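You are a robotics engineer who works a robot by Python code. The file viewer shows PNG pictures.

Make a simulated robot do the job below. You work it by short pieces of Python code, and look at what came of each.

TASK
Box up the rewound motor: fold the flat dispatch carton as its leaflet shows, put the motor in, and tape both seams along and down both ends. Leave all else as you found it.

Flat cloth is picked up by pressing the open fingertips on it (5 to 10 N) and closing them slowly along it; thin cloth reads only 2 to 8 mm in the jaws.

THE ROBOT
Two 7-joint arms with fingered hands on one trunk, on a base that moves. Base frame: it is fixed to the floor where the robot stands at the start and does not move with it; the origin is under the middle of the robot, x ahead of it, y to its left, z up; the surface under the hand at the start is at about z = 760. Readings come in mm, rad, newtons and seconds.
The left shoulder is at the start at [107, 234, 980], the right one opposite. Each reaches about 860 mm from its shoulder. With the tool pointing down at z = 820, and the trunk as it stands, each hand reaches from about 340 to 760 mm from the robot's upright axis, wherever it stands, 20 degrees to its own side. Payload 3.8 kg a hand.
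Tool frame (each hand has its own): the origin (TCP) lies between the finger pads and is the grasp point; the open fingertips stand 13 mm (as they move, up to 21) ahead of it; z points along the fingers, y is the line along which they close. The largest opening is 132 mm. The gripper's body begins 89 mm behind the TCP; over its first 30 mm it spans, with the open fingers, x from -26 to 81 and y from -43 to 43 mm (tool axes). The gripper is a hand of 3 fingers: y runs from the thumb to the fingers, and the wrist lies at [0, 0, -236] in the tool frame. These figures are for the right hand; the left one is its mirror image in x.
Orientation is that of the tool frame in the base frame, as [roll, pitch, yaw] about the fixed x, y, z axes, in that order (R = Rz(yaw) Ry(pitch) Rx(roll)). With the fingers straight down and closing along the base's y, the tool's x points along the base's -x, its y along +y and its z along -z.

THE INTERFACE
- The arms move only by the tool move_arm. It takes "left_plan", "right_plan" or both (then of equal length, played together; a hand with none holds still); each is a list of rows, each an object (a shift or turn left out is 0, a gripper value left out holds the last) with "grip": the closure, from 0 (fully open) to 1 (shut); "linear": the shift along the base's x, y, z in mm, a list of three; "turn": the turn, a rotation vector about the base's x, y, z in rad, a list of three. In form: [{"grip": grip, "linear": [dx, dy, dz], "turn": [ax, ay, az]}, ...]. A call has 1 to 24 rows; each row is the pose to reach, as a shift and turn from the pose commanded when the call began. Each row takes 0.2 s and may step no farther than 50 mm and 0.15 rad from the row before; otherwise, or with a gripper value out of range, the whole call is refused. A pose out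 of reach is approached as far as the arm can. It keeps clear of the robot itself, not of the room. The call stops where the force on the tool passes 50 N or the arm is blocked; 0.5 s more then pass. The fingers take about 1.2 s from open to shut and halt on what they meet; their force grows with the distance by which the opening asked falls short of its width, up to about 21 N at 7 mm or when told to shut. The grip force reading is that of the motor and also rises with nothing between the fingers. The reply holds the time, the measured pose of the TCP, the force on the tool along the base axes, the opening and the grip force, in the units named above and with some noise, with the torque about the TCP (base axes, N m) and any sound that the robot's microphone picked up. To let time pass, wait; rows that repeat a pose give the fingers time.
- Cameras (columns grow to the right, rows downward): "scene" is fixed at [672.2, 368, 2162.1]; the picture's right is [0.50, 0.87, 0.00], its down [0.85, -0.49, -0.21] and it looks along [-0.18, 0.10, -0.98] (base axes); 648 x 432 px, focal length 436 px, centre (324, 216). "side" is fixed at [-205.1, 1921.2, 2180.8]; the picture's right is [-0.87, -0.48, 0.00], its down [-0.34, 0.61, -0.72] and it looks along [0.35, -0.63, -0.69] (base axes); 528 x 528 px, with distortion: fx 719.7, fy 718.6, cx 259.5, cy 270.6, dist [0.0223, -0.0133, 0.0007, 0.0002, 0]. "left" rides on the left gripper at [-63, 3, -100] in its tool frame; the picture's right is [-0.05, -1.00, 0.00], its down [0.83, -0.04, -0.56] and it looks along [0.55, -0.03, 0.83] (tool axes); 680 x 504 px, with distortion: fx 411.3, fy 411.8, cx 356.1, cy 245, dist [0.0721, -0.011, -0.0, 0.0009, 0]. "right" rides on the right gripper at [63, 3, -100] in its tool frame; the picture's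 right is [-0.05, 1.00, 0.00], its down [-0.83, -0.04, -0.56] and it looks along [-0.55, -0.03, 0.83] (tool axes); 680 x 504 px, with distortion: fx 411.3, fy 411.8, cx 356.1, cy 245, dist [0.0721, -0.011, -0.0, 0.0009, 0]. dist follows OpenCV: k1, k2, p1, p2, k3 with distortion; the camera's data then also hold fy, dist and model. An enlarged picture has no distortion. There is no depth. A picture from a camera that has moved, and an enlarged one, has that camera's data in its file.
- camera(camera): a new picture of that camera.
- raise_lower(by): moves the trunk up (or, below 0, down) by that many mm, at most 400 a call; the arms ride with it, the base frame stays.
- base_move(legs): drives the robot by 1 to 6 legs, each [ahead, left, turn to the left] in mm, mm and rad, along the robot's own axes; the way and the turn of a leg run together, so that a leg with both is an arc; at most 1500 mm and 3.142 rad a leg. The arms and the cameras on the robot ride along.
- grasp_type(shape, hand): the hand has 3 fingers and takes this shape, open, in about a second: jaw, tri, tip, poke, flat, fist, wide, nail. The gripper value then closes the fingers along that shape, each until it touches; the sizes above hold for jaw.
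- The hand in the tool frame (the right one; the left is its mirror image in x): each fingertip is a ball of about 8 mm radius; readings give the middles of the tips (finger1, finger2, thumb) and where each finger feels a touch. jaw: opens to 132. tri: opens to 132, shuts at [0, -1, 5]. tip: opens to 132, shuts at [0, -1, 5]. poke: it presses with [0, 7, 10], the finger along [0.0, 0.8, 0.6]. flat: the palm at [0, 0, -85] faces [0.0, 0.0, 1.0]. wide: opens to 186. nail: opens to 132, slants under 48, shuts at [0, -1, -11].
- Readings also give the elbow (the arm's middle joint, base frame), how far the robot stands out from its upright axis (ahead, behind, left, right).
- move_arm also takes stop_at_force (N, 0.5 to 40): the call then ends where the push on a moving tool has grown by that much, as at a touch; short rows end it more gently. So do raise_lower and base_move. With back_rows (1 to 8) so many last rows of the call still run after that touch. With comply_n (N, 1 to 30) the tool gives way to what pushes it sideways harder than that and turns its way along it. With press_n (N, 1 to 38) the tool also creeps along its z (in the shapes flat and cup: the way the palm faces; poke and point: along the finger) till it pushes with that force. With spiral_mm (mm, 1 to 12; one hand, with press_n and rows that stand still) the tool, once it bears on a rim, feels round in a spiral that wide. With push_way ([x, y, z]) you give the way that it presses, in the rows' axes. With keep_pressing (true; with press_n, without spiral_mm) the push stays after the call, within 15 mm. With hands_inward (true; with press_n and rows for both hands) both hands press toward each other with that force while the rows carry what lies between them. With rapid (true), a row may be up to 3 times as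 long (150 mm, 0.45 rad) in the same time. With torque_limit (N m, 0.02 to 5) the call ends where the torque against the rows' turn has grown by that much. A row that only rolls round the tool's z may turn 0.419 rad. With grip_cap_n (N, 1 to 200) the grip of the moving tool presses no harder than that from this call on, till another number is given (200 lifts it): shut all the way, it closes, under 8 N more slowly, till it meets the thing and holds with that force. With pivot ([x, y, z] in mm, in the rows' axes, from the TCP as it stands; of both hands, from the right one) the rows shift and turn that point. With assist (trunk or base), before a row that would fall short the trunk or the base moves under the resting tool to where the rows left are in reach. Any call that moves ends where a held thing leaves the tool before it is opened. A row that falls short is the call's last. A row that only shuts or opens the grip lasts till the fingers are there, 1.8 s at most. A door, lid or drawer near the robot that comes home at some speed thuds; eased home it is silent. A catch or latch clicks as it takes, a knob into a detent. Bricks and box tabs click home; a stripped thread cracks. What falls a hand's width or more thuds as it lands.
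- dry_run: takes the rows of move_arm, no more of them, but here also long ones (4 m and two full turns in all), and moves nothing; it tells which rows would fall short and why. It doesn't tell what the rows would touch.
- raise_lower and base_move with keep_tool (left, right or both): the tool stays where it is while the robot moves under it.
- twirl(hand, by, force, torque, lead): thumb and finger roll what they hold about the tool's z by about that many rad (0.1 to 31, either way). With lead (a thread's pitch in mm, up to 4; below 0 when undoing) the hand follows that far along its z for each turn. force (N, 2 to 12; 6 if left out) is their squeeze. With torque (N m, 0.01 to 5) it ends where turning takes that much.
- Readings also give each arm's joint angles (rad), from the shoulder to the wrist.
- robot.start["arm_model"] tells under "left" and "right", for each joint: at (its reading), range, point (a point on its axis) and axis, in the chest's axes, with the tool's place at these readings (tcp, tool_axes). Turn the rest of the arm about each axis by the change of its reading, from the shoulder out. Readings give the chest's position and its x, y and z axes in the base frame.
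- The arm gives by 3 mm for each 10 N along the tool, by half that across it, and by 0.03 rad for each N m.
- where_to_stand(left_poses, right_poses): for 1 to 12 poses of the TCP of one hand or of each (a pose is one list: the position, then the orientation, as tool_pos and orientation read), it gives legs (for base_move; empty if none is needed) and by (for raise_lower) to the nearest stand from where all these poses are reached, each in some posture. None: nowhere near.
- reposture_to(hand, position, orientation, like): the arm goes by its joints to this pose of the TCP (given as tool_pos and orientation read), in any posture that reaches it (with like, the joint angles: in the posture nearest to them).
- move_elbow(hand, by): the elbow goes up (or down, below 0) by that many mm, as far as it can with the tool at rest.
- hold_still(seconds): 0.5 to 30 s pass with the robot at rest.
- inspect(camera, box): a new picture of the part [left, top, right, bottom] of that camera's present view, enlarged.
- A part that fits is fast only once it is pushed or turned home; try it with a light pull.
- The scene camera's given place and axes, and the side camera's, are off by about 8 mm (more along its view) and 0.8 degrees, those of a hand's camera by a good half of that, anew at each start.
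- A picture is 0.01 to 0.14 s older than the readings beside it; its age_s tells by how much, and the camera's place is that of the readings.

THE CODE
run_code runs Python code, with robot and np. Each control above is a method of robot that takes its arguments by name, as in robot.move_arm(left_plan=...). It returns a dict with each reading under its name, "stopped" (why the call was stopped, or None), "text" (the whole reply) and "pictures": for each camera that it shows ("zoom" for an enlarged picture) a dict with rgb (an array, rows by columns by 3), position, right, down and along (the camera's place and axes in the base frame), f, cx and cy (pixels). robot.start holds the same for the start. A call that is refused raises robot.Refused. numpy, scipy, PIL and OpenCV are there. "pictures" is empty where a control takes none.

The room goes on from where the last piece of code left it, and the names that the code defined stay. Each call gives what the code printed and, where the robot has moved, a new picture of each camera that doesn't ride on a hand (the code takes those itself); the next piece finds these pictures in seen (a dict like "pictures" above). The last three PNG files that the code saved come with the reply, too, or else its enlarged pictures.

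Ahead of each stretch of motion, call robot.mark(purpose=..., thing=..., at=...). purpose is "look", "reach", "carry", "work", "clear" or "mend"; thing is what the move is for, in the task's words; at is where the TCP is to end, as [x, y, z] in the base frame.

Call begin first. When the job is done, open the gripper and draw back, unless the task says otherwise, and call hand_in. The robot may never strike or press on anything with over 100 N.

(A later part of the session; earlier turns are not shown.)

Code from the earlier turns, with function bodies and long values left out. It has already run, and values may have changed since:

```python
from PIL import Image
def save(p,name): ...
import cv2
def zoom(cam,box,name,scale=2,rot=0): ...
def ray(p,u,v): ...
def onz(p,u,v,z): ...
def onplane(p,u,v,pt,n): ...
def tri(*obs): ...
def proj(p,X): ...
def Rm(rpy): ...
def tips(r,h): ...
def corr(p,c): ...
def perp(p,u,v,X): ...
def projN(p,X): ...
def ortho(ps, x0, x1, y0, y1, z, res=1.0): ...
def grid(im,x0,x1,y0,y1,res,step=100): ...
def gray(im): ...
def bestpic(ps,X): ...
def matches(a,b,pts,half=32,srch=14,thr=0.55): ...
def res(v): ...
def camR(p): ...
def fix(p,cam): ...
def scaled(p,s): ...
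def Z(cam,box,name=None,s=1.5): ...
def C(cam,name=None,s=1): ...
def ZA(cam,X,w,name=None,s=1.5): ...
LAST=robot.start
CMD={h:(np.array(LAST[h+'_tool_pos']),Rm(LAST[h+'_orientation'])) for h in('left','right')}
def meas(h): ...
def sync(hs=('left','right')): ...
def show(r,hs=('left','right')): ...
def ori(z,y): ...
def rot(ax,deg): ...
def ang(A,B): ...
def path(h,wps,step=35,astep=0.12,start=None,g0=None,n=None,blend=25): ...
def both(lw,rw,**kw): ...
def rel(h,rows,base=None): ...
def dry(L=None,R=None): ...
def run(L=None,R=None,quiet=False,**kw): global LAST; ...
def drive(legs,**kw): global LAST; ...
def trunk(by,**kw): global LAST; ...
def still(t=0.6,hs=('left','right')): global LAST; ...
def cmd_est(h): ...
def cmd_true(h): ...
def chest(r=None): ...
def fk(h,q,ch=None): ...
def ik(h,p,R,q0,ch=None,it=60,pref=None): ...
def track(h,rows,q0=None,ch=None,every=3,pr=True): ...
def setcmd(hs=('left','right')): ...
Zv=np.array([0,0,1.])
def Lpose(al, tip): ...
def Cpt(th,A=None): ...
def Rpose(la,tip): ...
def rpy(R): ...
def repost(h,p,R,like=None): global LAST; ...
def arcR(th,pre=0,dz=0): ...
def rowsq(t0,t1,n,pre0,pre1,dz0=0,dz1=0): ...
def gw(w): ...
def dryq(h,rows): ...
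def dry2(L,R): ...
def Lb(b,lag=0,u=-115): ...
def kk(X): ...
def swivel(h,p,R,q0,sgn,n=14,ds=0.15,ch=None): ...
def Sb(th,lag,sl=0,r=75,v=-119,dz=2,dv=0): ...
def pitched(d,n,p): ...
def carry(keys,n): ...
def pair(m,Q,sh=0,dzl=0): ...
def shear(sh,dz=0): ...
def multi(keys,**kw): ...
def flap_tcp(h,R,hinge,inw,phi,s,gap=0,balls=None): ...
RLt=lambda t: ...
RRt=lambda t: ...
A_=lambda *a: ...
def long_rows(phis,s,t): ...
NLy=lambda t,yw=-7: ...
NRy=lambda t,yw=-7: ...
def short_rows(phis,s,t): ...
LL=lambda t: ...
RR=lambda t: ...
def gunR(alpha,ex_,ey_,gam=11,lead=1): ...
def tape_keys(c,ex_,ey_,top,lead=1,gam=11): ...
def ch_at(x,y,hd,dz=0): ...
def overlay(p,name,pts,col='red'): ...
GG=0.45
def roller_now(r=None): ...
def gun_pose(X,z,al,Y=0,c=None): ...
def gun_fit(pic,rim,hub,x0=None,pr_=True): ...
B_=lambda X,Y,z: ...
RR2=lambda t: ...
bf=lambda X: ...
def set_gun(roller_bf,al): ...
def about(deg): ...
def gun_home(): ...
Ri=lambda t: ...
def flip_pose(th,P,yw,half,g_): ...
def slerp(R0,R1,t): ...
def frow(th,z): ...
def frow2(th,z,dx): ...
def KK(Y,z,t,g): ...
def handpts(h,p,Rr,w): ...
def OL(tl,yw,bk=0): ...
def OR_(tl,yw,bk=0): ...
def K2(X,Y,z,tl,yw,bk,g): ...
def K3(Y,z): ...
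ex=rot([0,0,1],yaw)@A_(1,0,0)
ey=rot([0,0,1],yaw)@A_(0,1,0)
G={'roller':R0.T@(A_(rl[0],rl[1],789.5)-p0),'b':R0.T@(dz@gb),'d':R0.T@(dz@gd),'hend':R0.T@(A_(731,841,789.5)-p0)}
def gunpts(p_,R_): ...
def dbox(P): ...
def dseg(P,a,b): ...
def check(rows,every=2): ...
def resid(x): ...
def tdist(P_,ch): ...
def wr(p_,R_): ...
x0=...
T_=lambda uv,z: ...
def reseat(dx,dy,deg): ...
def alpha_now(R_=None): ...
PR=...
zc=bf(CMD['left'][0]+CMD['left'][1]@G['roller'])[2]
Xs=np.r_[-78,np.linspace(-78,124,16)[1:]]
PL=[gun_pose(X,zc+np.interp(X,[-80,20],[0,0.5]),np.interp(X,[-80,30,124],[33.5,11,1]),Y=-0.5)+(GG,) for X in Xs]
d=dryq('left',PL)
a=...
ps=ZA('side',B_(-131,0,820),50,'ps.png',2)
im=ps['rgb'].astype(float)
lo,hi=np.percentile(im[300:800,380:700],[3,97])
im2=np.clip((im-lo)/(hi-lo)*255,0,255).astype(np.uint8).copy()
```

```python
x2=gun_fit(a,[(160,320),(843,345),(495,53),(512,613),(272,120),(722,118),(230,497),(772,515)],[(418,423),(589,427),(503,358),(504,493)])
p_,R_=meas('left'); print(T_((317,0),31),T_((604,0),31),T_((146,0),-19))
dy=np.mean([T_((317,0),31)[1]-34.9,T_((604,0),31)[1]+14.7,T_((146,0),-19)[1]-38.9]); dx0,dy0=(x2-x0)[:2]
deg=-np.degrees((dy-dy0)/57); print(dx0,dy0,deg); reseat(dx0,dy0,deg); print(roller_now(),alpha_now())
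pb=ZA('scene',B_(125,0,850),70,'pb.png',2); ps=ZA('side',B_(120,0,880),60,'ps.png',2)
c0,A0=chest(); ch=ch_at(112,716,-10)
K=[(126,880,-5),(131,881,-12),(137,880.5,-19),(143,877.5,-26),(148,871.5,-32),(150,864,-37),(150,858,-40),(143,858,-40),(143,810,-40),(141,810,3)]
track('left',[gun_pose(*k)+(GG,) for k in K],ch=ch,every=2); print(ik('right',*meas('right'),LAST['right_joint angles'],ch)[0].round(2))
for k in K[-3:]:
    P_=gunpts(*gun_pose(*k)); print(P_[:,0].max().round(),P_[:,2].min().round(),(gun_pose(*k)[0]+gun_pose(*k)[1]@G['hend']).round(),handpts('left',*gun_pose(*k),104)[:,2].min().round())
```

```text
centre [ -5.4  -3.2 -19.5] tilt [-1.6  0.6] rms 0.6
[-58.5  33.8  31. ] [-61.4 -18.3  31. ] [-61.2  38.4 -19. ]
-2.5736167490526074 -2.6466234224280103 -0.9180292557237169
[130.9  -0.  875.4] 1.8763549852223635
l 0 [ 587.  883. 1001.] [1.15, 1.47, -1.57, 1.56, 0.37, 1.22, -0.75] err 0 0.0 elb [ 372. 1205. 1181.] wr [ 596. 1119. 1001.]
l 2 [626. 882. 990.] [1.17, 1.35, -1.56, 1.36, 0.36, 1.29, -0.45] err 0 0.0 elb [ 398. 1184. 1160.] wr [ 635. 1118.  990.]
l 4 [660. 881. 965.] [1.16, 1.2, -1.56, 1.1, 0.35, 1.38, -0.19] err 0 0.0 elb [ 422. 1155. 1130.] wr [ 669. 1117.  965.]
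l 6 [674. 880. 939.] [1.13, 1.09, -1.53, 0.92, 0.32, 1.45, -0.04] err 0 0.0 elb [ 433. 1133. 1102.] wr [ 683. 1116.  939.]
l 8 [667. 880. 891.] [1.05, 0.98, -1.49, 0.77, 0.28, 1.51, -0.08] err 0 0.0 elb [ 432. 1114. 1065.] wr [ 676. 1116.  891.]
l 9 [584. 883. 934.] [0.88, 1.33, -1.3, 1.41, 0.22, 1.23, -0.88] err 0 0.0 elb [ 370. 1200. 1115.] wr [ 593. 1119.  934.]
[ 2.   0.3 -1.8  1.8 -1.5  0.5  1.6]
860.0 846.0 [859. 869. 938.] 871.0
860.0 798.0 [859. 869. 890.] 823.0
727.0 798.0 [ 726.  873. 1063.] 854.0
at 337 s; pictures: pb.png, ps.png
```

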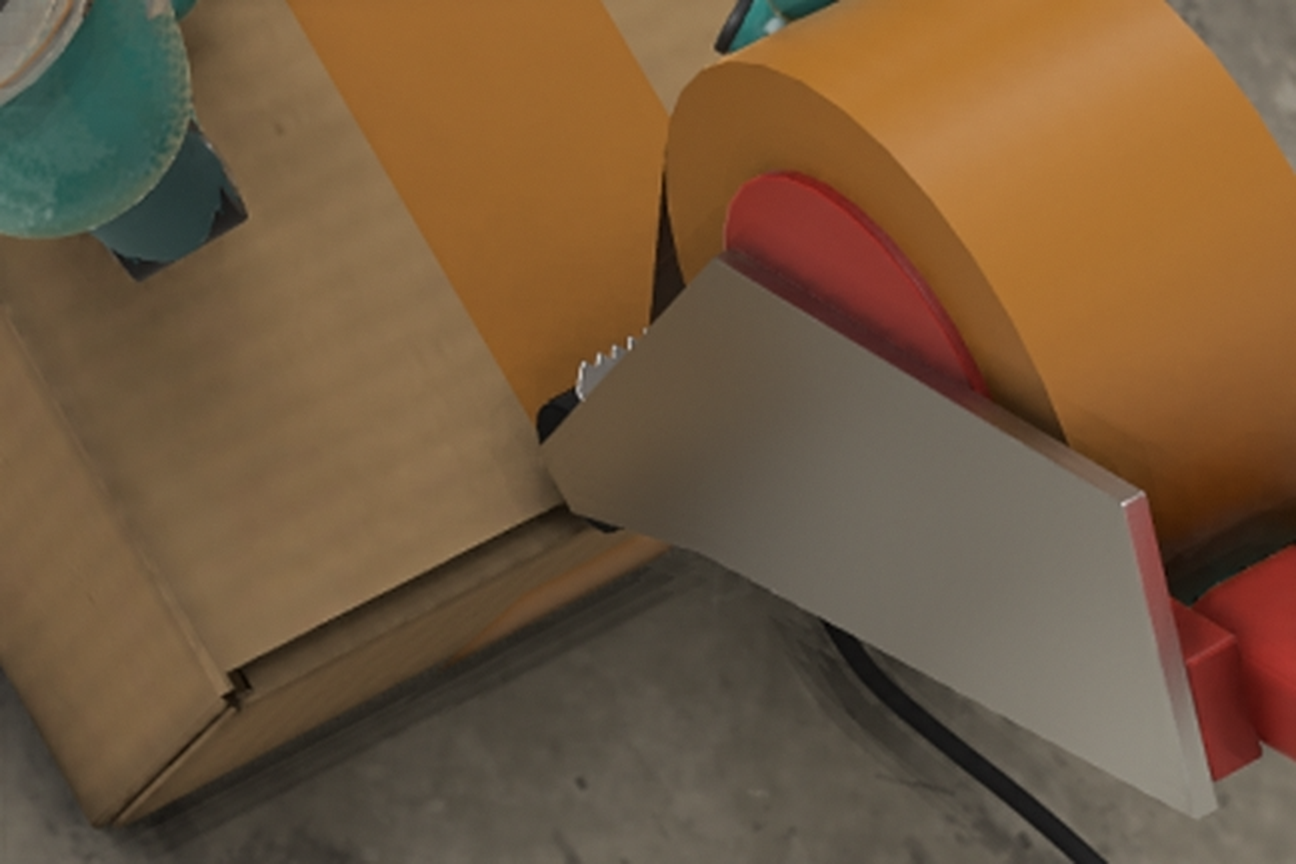

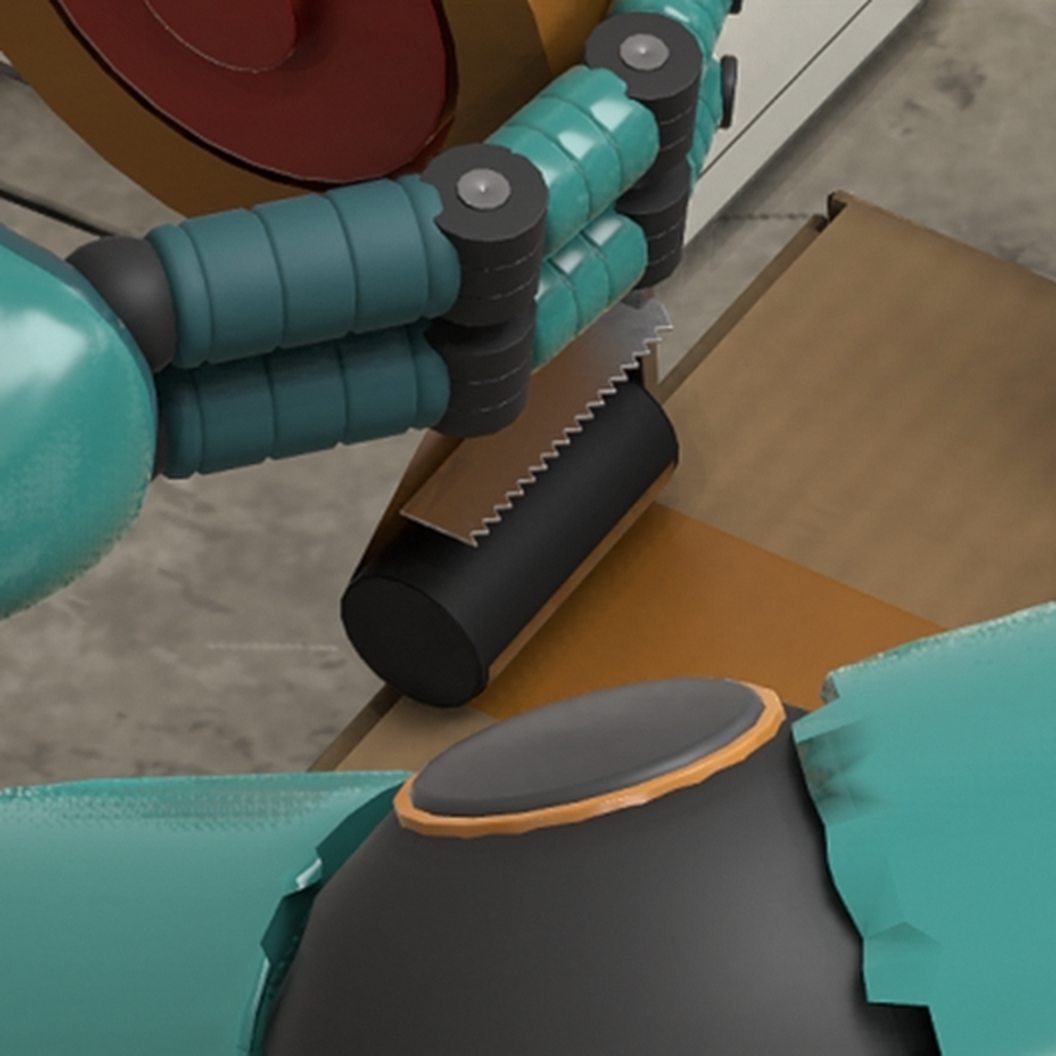

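```python
for Y in(24,26,28): print(Y,bf(onplane(ps,414,641,B_(0,Y,0),ey)),'blade tip',bf(onplane(ps,476,545,B_(0,Y-1,0),ey)))
print('flap end',bf(onz(ps,700,360,866)),bf(onz(ps,340,750,866)),'corner',bf(onz(ps,836,197,863)),'tape edges',bf(onz(ps,800,565,866)),bf(onz(ps,490,715,866)))
print('scene: plate tip',bf(onplane(pb,543,452,B_(0,-30,0),ey)),bf(onplane(pb,570,512,B_(0,-30,0),ey)),'corner',bf(onz(pb,232,702,863)),'tape edge',bf(onz(pb,400,205,866)))
print(roller_now())
```

```text
24 [126.7  24.  874.7] blade tip [114.5  23.  899.8]
26 [125.1  26.  877.4] blade tip [112.9  25.  902.4]
28 [123.5  28.  880. ] blade tip [111.4  27.  905. ]
flap end [128.7 -51.6 866. ] [128.8  40.6 866. ] corner [132.4 -93.2 863. ] tape edges [ 92.6 -23.8 866. ] [114.2  24.  866. ]
scene: plate tip [121.2 -30.  878.5] [131.7 -30.  875.3] corner [133.2 -92.3 863. ] tape edge [ 71.7 -25.2 866. ]
[130.9  -0.  875.4]
at 337 s; pictures: none, as the robot has not moved
```

```python
set_gun((125.5,0,877.3),0.5)
robot.mark(purpose='work',thing='tape on the top seam (down the far end)',at=gun_pose(144.5,811,-40)[0].round().tolist())
r=drive([[55,18.5,-0.105]],keep_tool='both'); print(roller_now(),alpha_now(),bf(meas('right')[0]))
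setcmd(['left']); print(bf(CMD['left'][0]+CMD['left'][1]@G['roller']))
K=[(127,879,-3),(130,881,-9),(135,881,-15),(140,880,-21),(145,877,-27),(149,871.5,-33),(151,865,-38),(150,859,-40)]
PL=[gun_pose(*k,Y=0)+(GG,) for k in K]
d=dryq('left',PL+[gun_pose(138,859,-40)+(GG,),gun_pose(138,809,-40)+(GG,),gun_pose(141,809,4)+(GG,)]); print(d)
if d=='every row is in reach' and not r['stopped']:
    r=run(PL,None); print(roller_now(),alpha_now())
    a=C('left','a.png',1.5); pb=ZA('scene',B_(125,0,850),70,'pb.png',2); ps=ZA('side',B_(130,0,870),70,'ps.png',2)
```

```text
{'roller': array([-116.5,   39.9,    5. ]), 'b': array([ 1. , -0.1, -0. ]), 'd': array([0.1, 1. , 0. ]), 'hend': array([ 102.4, -162.7,    4.3]), 'blade': array([-89. ,  47.8,   4.9]), 'roll': array([-3.9, -2.4,  4.8])}
t 339.1 stopped: None
  left [575.  883.6 998.9] z [-0.04, -1.0, -0.0] y [-0.99, 0.04, -0.16] F [0.4, 0.3, 4.1] T [0.0, 0.18, -0.02] w 97.1 gf 21.0 
      q [1.14, 1.477, -1.583, 1.581, 0.372, 1.208, -0.89] elb [367.9, 1206.3, 1182.2]
  right [453.6 821.5 882.3] z [0.02, 0.44, -0.9] y [-1.0, 0.04, -0.0] F [-0.5, 0.4, 11.1] T [-0.15, 0.0, -0.04] w 0.0 gf 20.6 
      q [2.119, 0.29, -1.995, 1.78, -1.267, 0.351, 1.557] elb [409.6, 500.7, 1294.6]
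  > left_touch: [[-11.5, 51.5, 4.7], [10.0, 51.1, 5.2], [0.2, -54.2, 4.2]]
  > right_still pressing with: 12
  > right_touch: [[11.4, -2.9, 6.3], -, -]
  base [109.9, 713.0, -0.171] chest [99.6, 712.3, 1177.7]
[124.    0.5 877.5] 0.6132277077731547 [ 25.5 -61.6 882.3]
[126.2  -0.5 877. ]
every row is in reach
t 341.1 stopped: None
  left [675.9 878.2 939.1] z [-0.04, -1.0, 0.0] y [-0.85, 0.03, 0.52] F [-0.5, 0.3, -3.6] T [0.04, 0.05, 0.05] w 96.9 gf 21.1 
      q [1.178, 1.065, -1.67, 0.885, 0.421, 1.487, -0.101] elb [441.7, 1123.0, 1107.9]
  > left_touch: [[-11.7, 51.5, 5.2], [9.1, 51.4, 4.4], [-0.7, -53.5, 4.3]]
  > right_still pressing with: 12
  > right_touch: [[11.4, -1.2, 6.2], -, -]
  > left joints allow a turn about the tool's z of: [3.142, -3.316]
[150.8  -1.7 860.6] -40.1550979828638
at 341 s; pictures: scene, side, a.png, pb.png, ps.png
```

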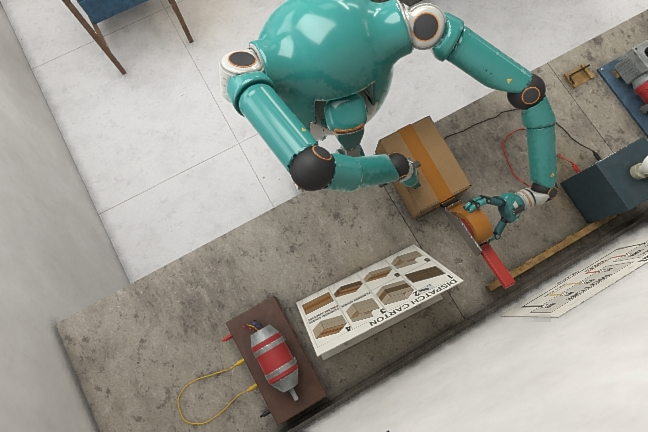

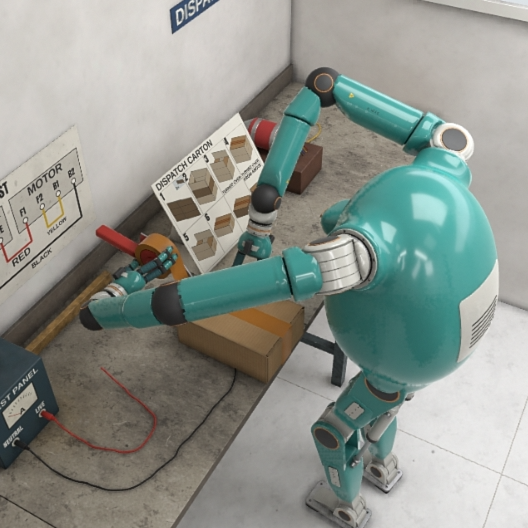

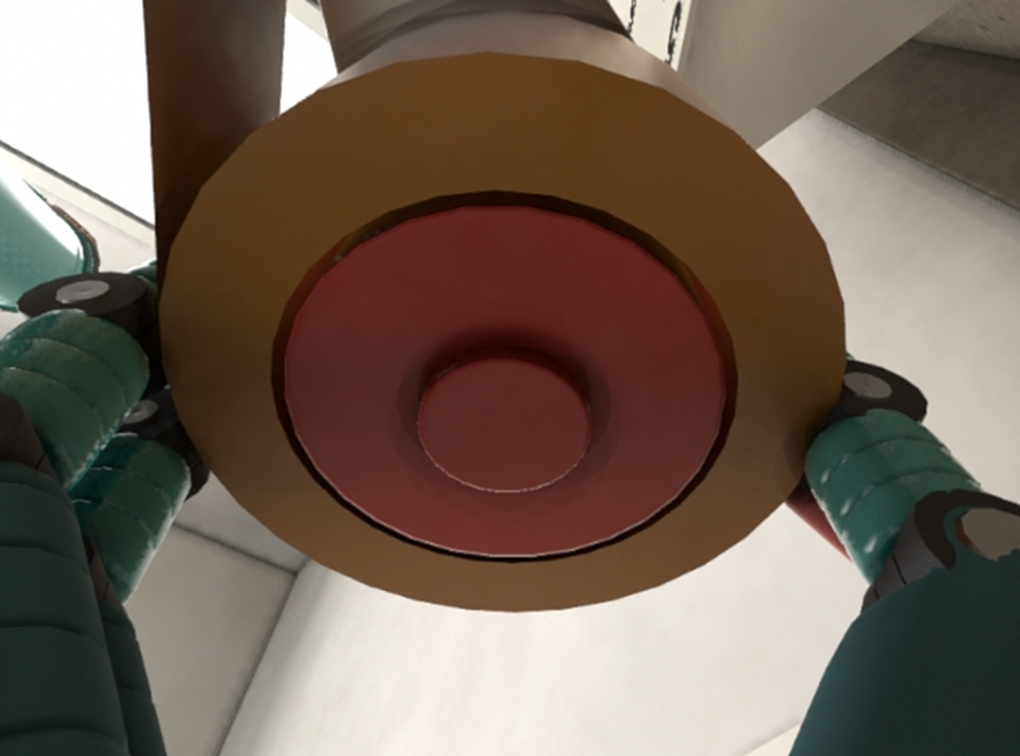

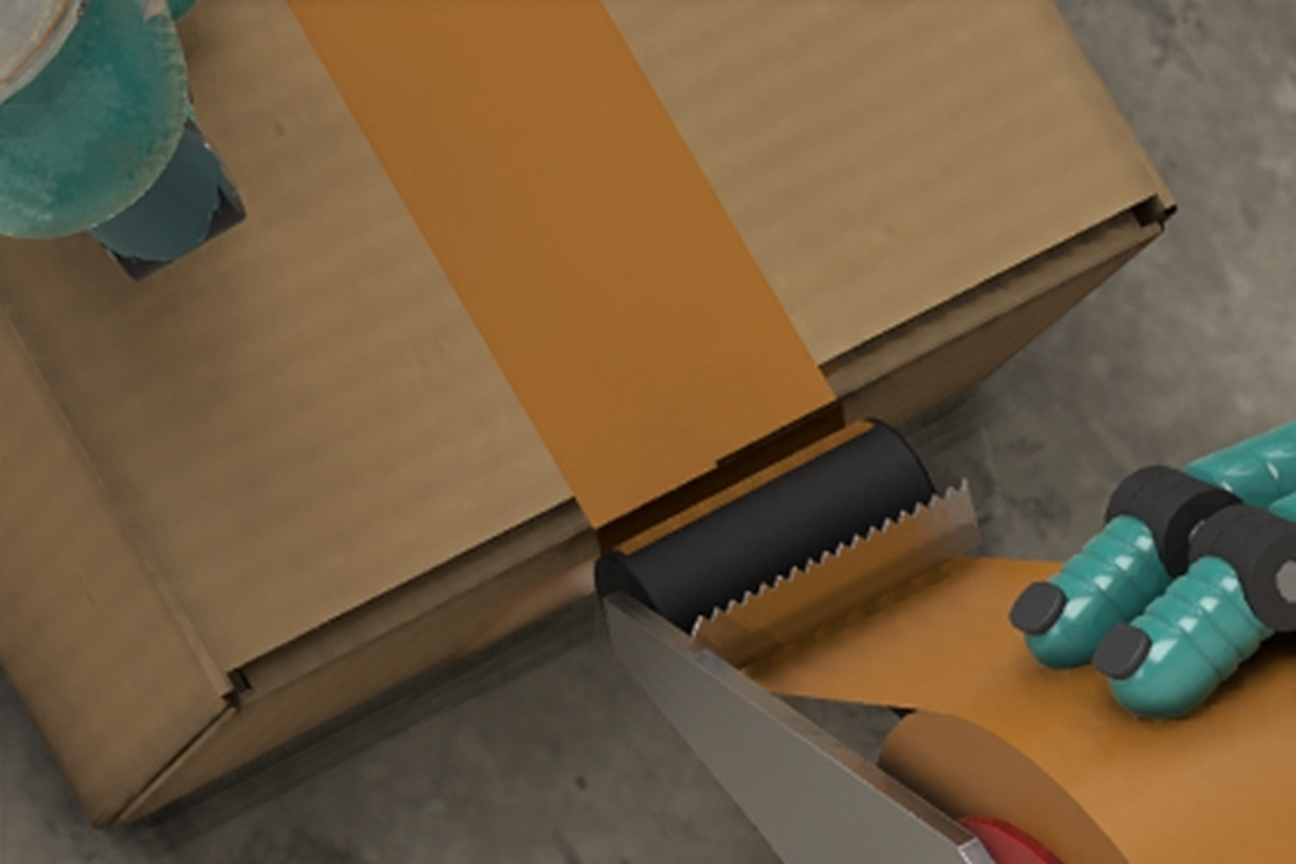

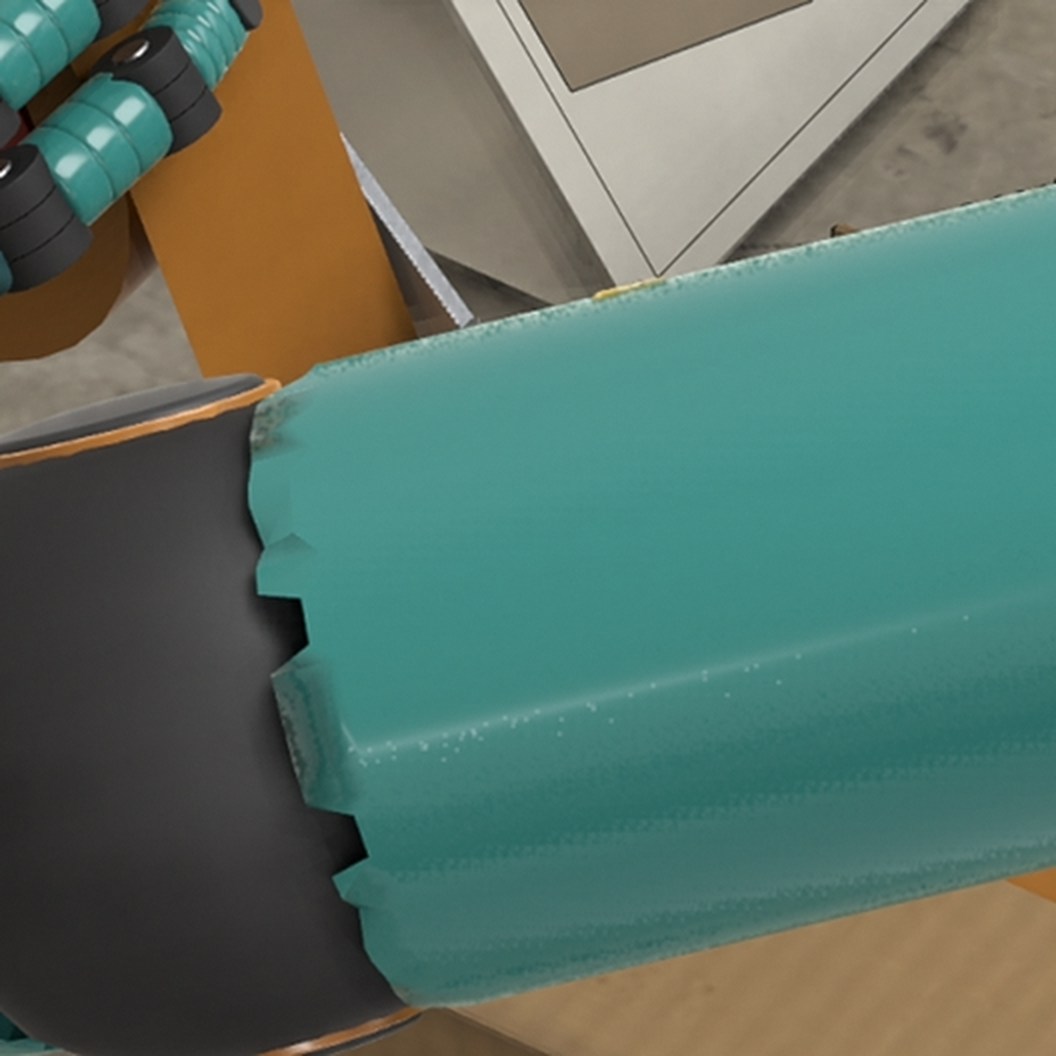

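```python
PL=[gun_pose(X,856,-40,Y=1)+(GG,) for X in (146,142,140,139.5,139.5,139.5)]
r=run(PL,None,press_n=7.5,push_way=[float(x) for x in -ex]); print(roller_now(),alpha_now())
a=C('left','a.png',1.5); pb=ZA('scene',B_(125,0,850),70,'pb.png',2)
```

```text
t 342.4 stopped: None
  left [667.  881.  935.6] z [-0.04, -1.0, -0.0] y [-0.86, 0.03, 0.5] F [8.5, -0.1, -3.1] T [0.0, -0.58, -0.06] w 96.4 gf 21.1 
      q [1.164, 1.094, -1.662, 0.944, 0.414, 1.459, -0.145] elb [434.5, 1133.0, 1113.1]
  > left_mean force: [8.49, -0.07, -3.24]
  > left_touch: [[-11.5, 50.1, 5.0], [9.5, 48.8, 5.1], [0.6, -55.0, -18.6]]
  > right_mean force: [-2.35, 0.44, 12.0]
  > right_still pressing with: 12
  > right_touch: [[11.2, -1.6, 5.6], -, -]
  > left joints allow a turn about the tool's z of: [3.142, -3.316]
  > heard: rip
[143.6   0.6 854.9] -38.836960848444924
at 342 s; pictures: scene, side, a.png, pb.png
```

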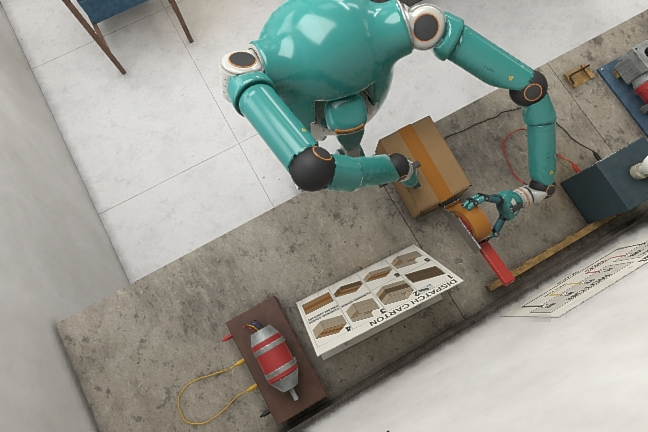

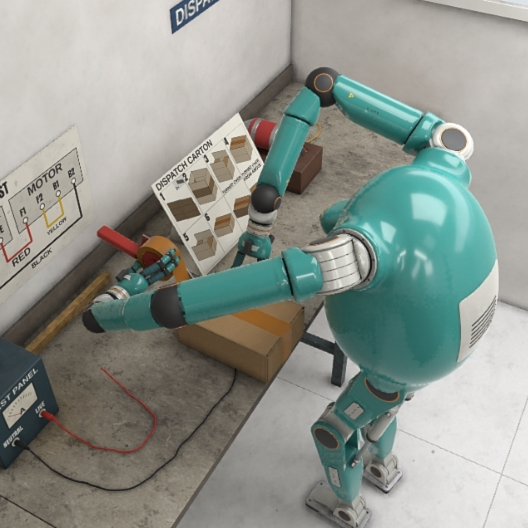

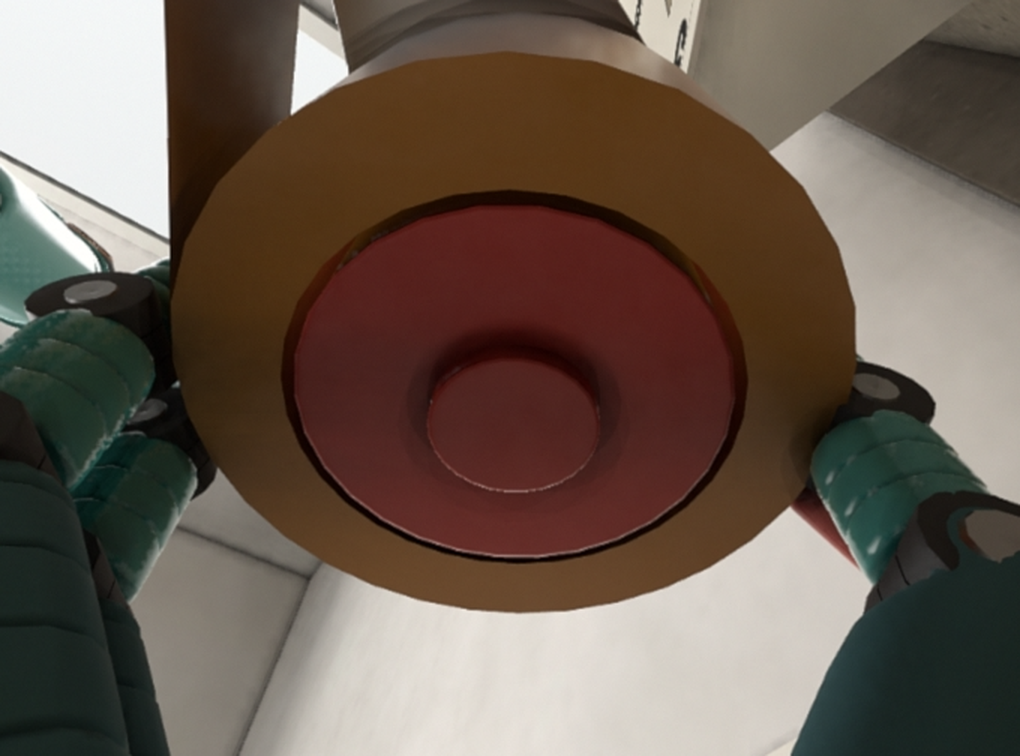

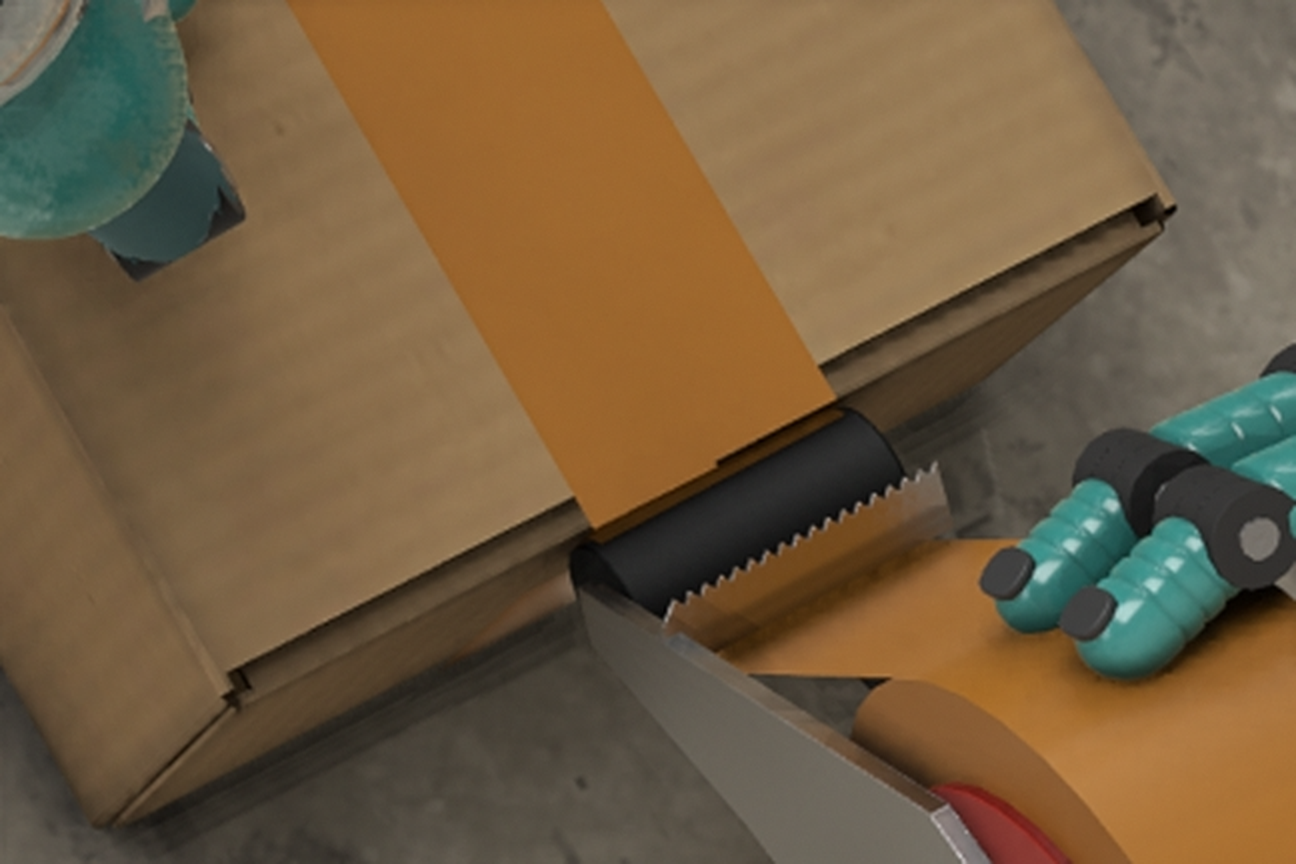

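```python
p_,R_=CMD['left']
PL=[(p_-Zv*dz,R_,GG) for dz in (4,11,19,27,35,41,45)]
r=run(PL,None,press_n=7,push_way=[float(x) for x in -ex]); print(roller_now(),alpha_now())
a=C('left','a.png',1.5); pb=ZA('scene',B_(135,0,830),70,'pb.png',2)
setcmd(['left']); print(bf(CMD['left'][0]+CMD['left'][1]@G['roller']),alpha_now(CMD['left'][1]))
```

```text
t 344.3 stopped: None
  left [667.5 880.4 890.6] z [-0.04, -1.0, -0.0] y [-0.86, 0.03, 0.51] F [6.9, -0.3, -3.2] T [0.03, -0.47, 0.0] w 96.5 gf 21.4 
      q [1.091, 0.96, -1.646, 0.735, 0.407, 1.545, -0.162] elb [437.5, 1106.8, 1073.1]
  > left_touch: [[-11.1, 50.6, 5.0], [9.6, 49.2, 5.2], [-0.2, -55.0, -18.6]]
  > right_still pressing with: 12
  > right_touch: [[10.8, -1.1, 6.3], -, -]
  > left joints allow a turn about the tool's z of: [3.142, -3.316]
  > heard: rip, snap, rip
[143.9  -0.1 810.2] -39.00846310474636
[139.6  -0.9 811.2] -39.81414895095639
at 344 s; pictures: scene, side, a.png, pb.png
```

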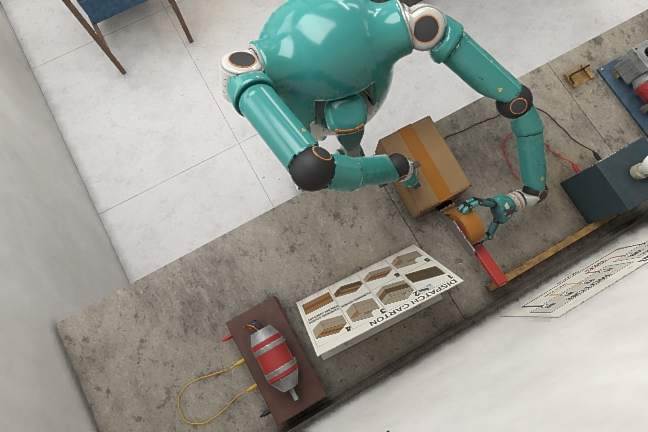

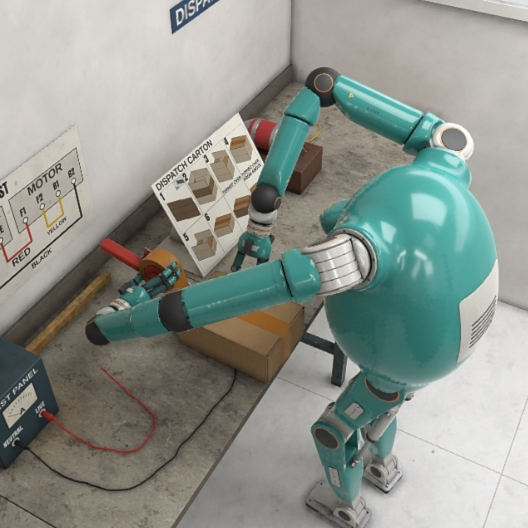

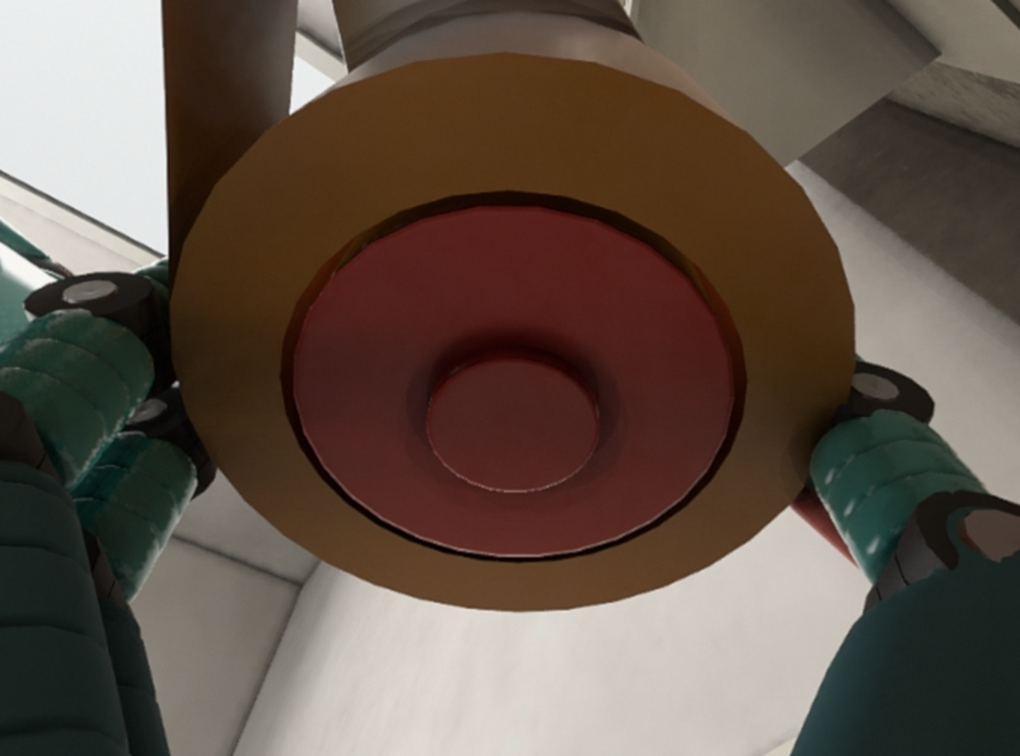

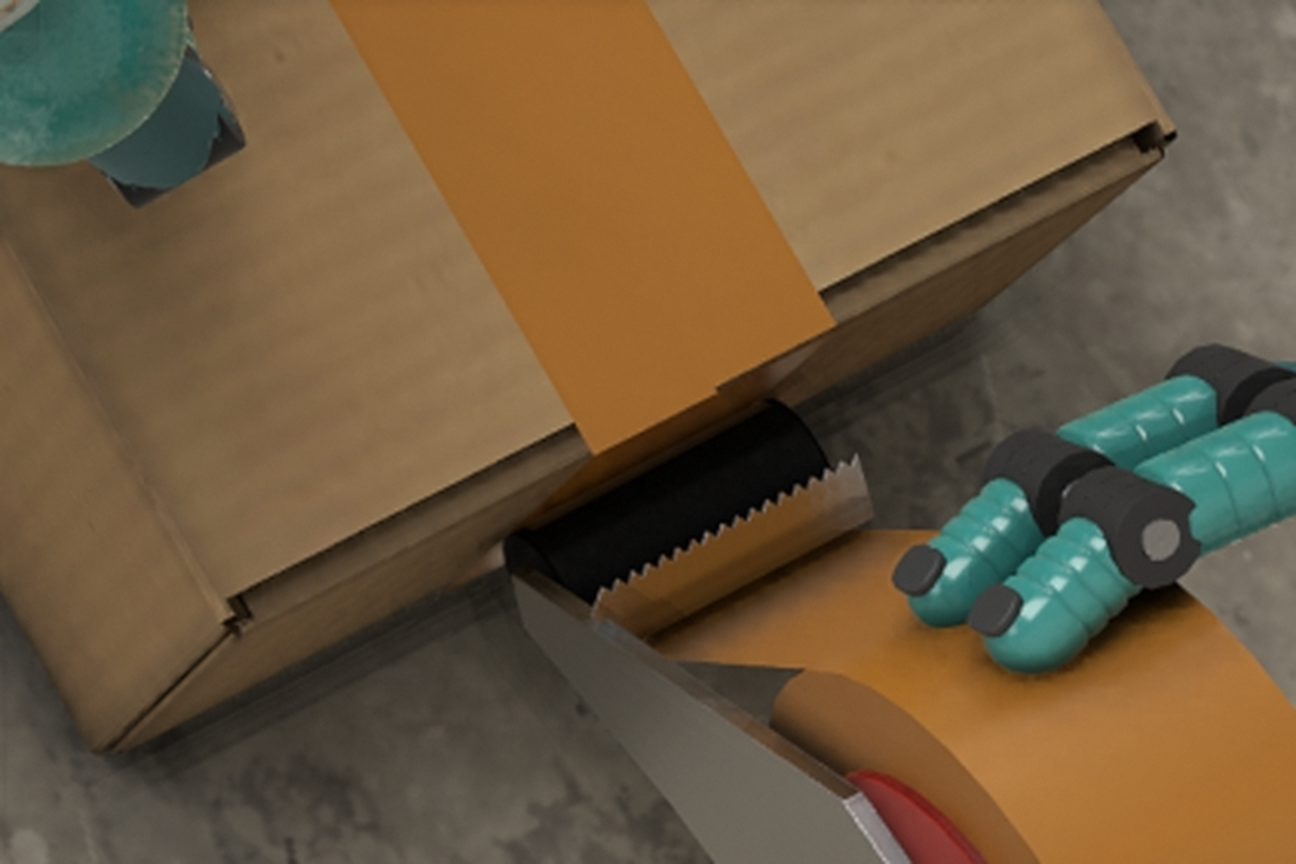

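```python
PL=[gun_pose(X,811,al,Y=0)+(GG,) for X,al in [(141,-36),(142,-30),(142.5,-23),(142.5,-16),(142.5,-10),(142,-5),(141.5,-1),(141,2),(141,4)]]
d=dryq('left',PL); print(d)
if d=='every row is in reach':
    robot.mark(purpose='work',thing='tape (cut it on the blade)',at=PL[-1][0].round().tolist())
    r=run(PL,None); print(roller_now(),alpha_now())
    a=C('left','a.png',1.5); pb=ZA('scene',B_(135,0,830),70,'pb.png',2)
```

```text
every row is in reach
t 346.6 stopped: None
  left [587.8 883.8 932.2] z [-0.04, -1.0, -0.01] y [-0.97, 0.04, -0.23] F [5.1, -0.2, -3.2] T [0.05, -0.52, -0.13] w 96.9 gf 20.9 
      q [0.988, 1.319, -1.496, 1.384, 0.312, 1.255, -0.99] elb [381.8, 1192.5, 1130.9]
  > left_touch: [[-10.8, 51.1, 5.1], [8.8, 49.0, 5.7], [-0.5, -54.3, 5.1]]
  > right_still pressing with: 12
  > right_touch: [[12.1, -1.9, 7.9], -, -]
  > left joints allow a turn about the tool's z of: [2.967, -4.363]
  > heard: snap
[145.2   1.9 809.6] 4.554303986177907
at 347 s; pictures: scene, side, a.png, pb.png
```

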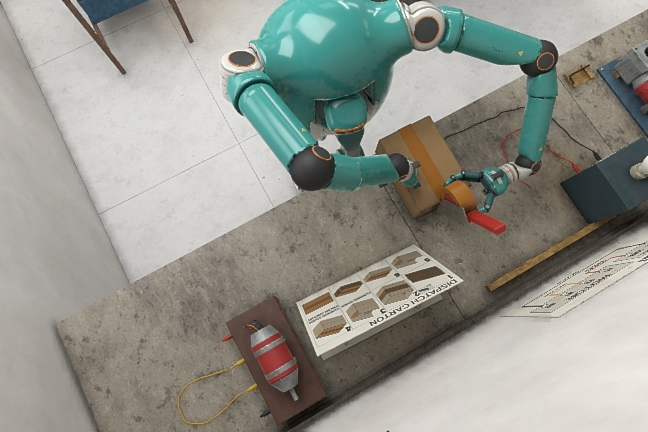

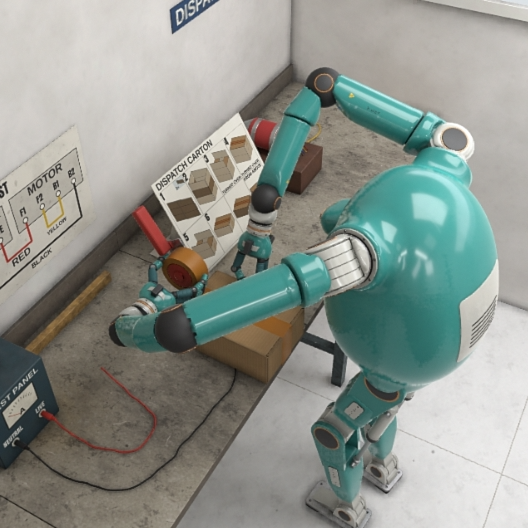

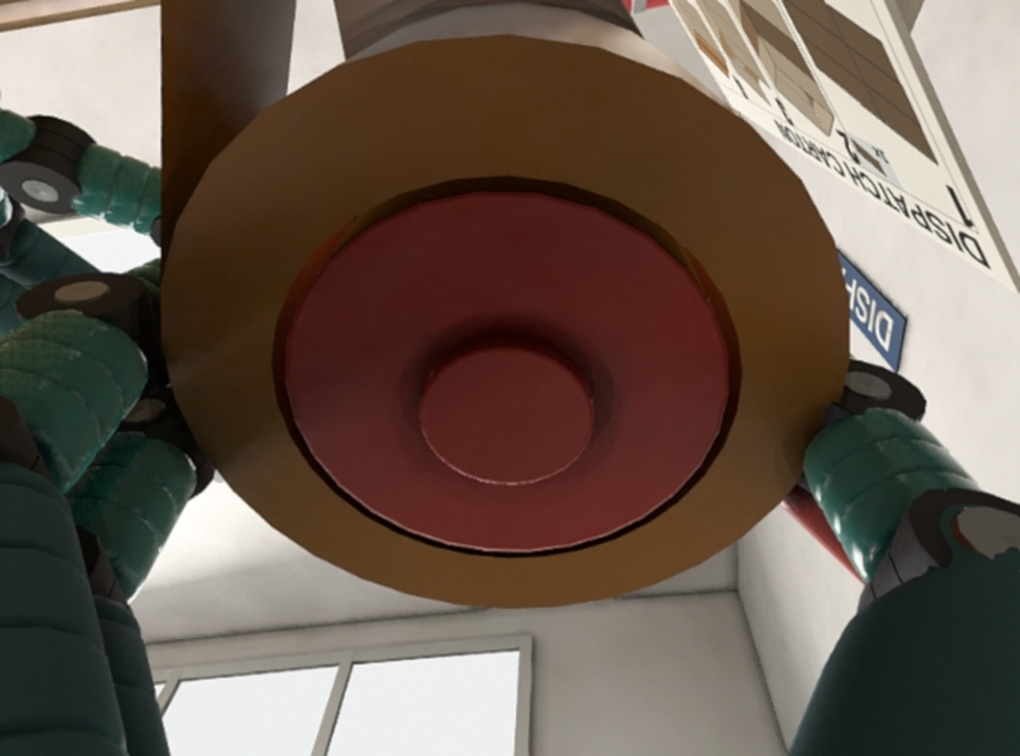

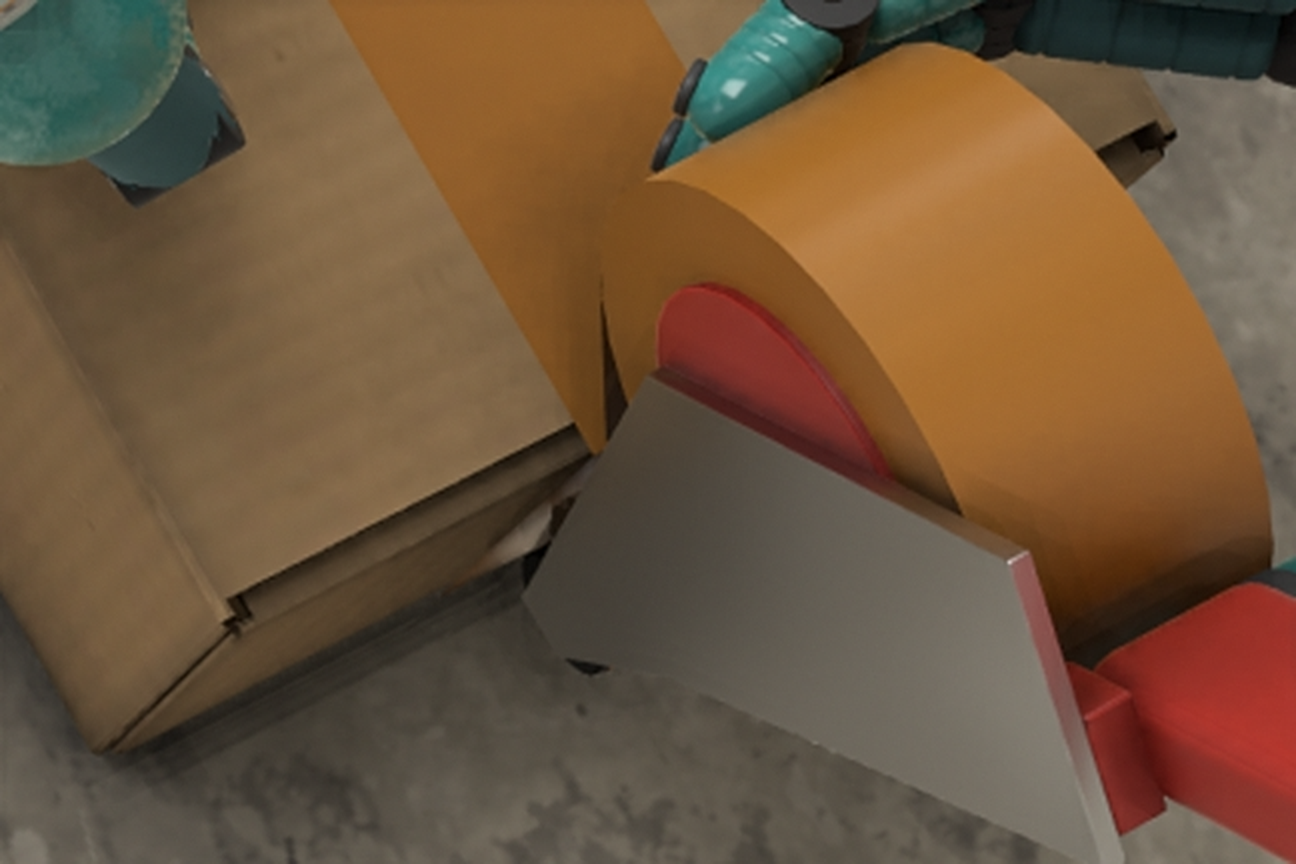

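```python
pH,RHn=gun_home()
robot.mark(purpose='carry',thing='tape gun',at=pH.round().tolist())
PL=[gun_pose(X,z,al,Y=Y)+(GG,) for X,z,al,Y in [(151,812,3,0),(165,816,3,4),(182,824,5,17),(198,836,7,42)]]
r=run(PL,None); print(roller_now())
a=C('left','a.png',1.5); pb=ZA('scene',B_(135,0,830),70,'pb.png',2); ps=ZA('side',B_(190,40,880),120,'ps.png',2)
```

```text
t 347.9 stopped: None
  left [636.8 923.  958.1] z [-0.04, -1.0, -0.01] y [-0.97, 0.04, -0.25] F [0.4, -0.1, -3.5] T [0.01, 0.05, 0.0] w 97.7 gf 20.8 
      q [1.04, 1.253, -1.463, 1.089, 0.279, 1.454, -0.873] elb [399.8, 1174.7, 1126.5]
  > left_touch: [[-11.3, 53.1, 4.7], [10.1, 51.1, 5.5], [-0.1, -52.0, 4.6]]
  > right_still pressing with: 12
  > right_touch: [[11.8, -1.6, 5.9], -, -]
  > left joints allow a turn about the tool's z of: [2.618, -4.189]
[196.1  42.4 835.2]
at 348 s; pictures: scene, side, a.png, pb.png, ps.png
```

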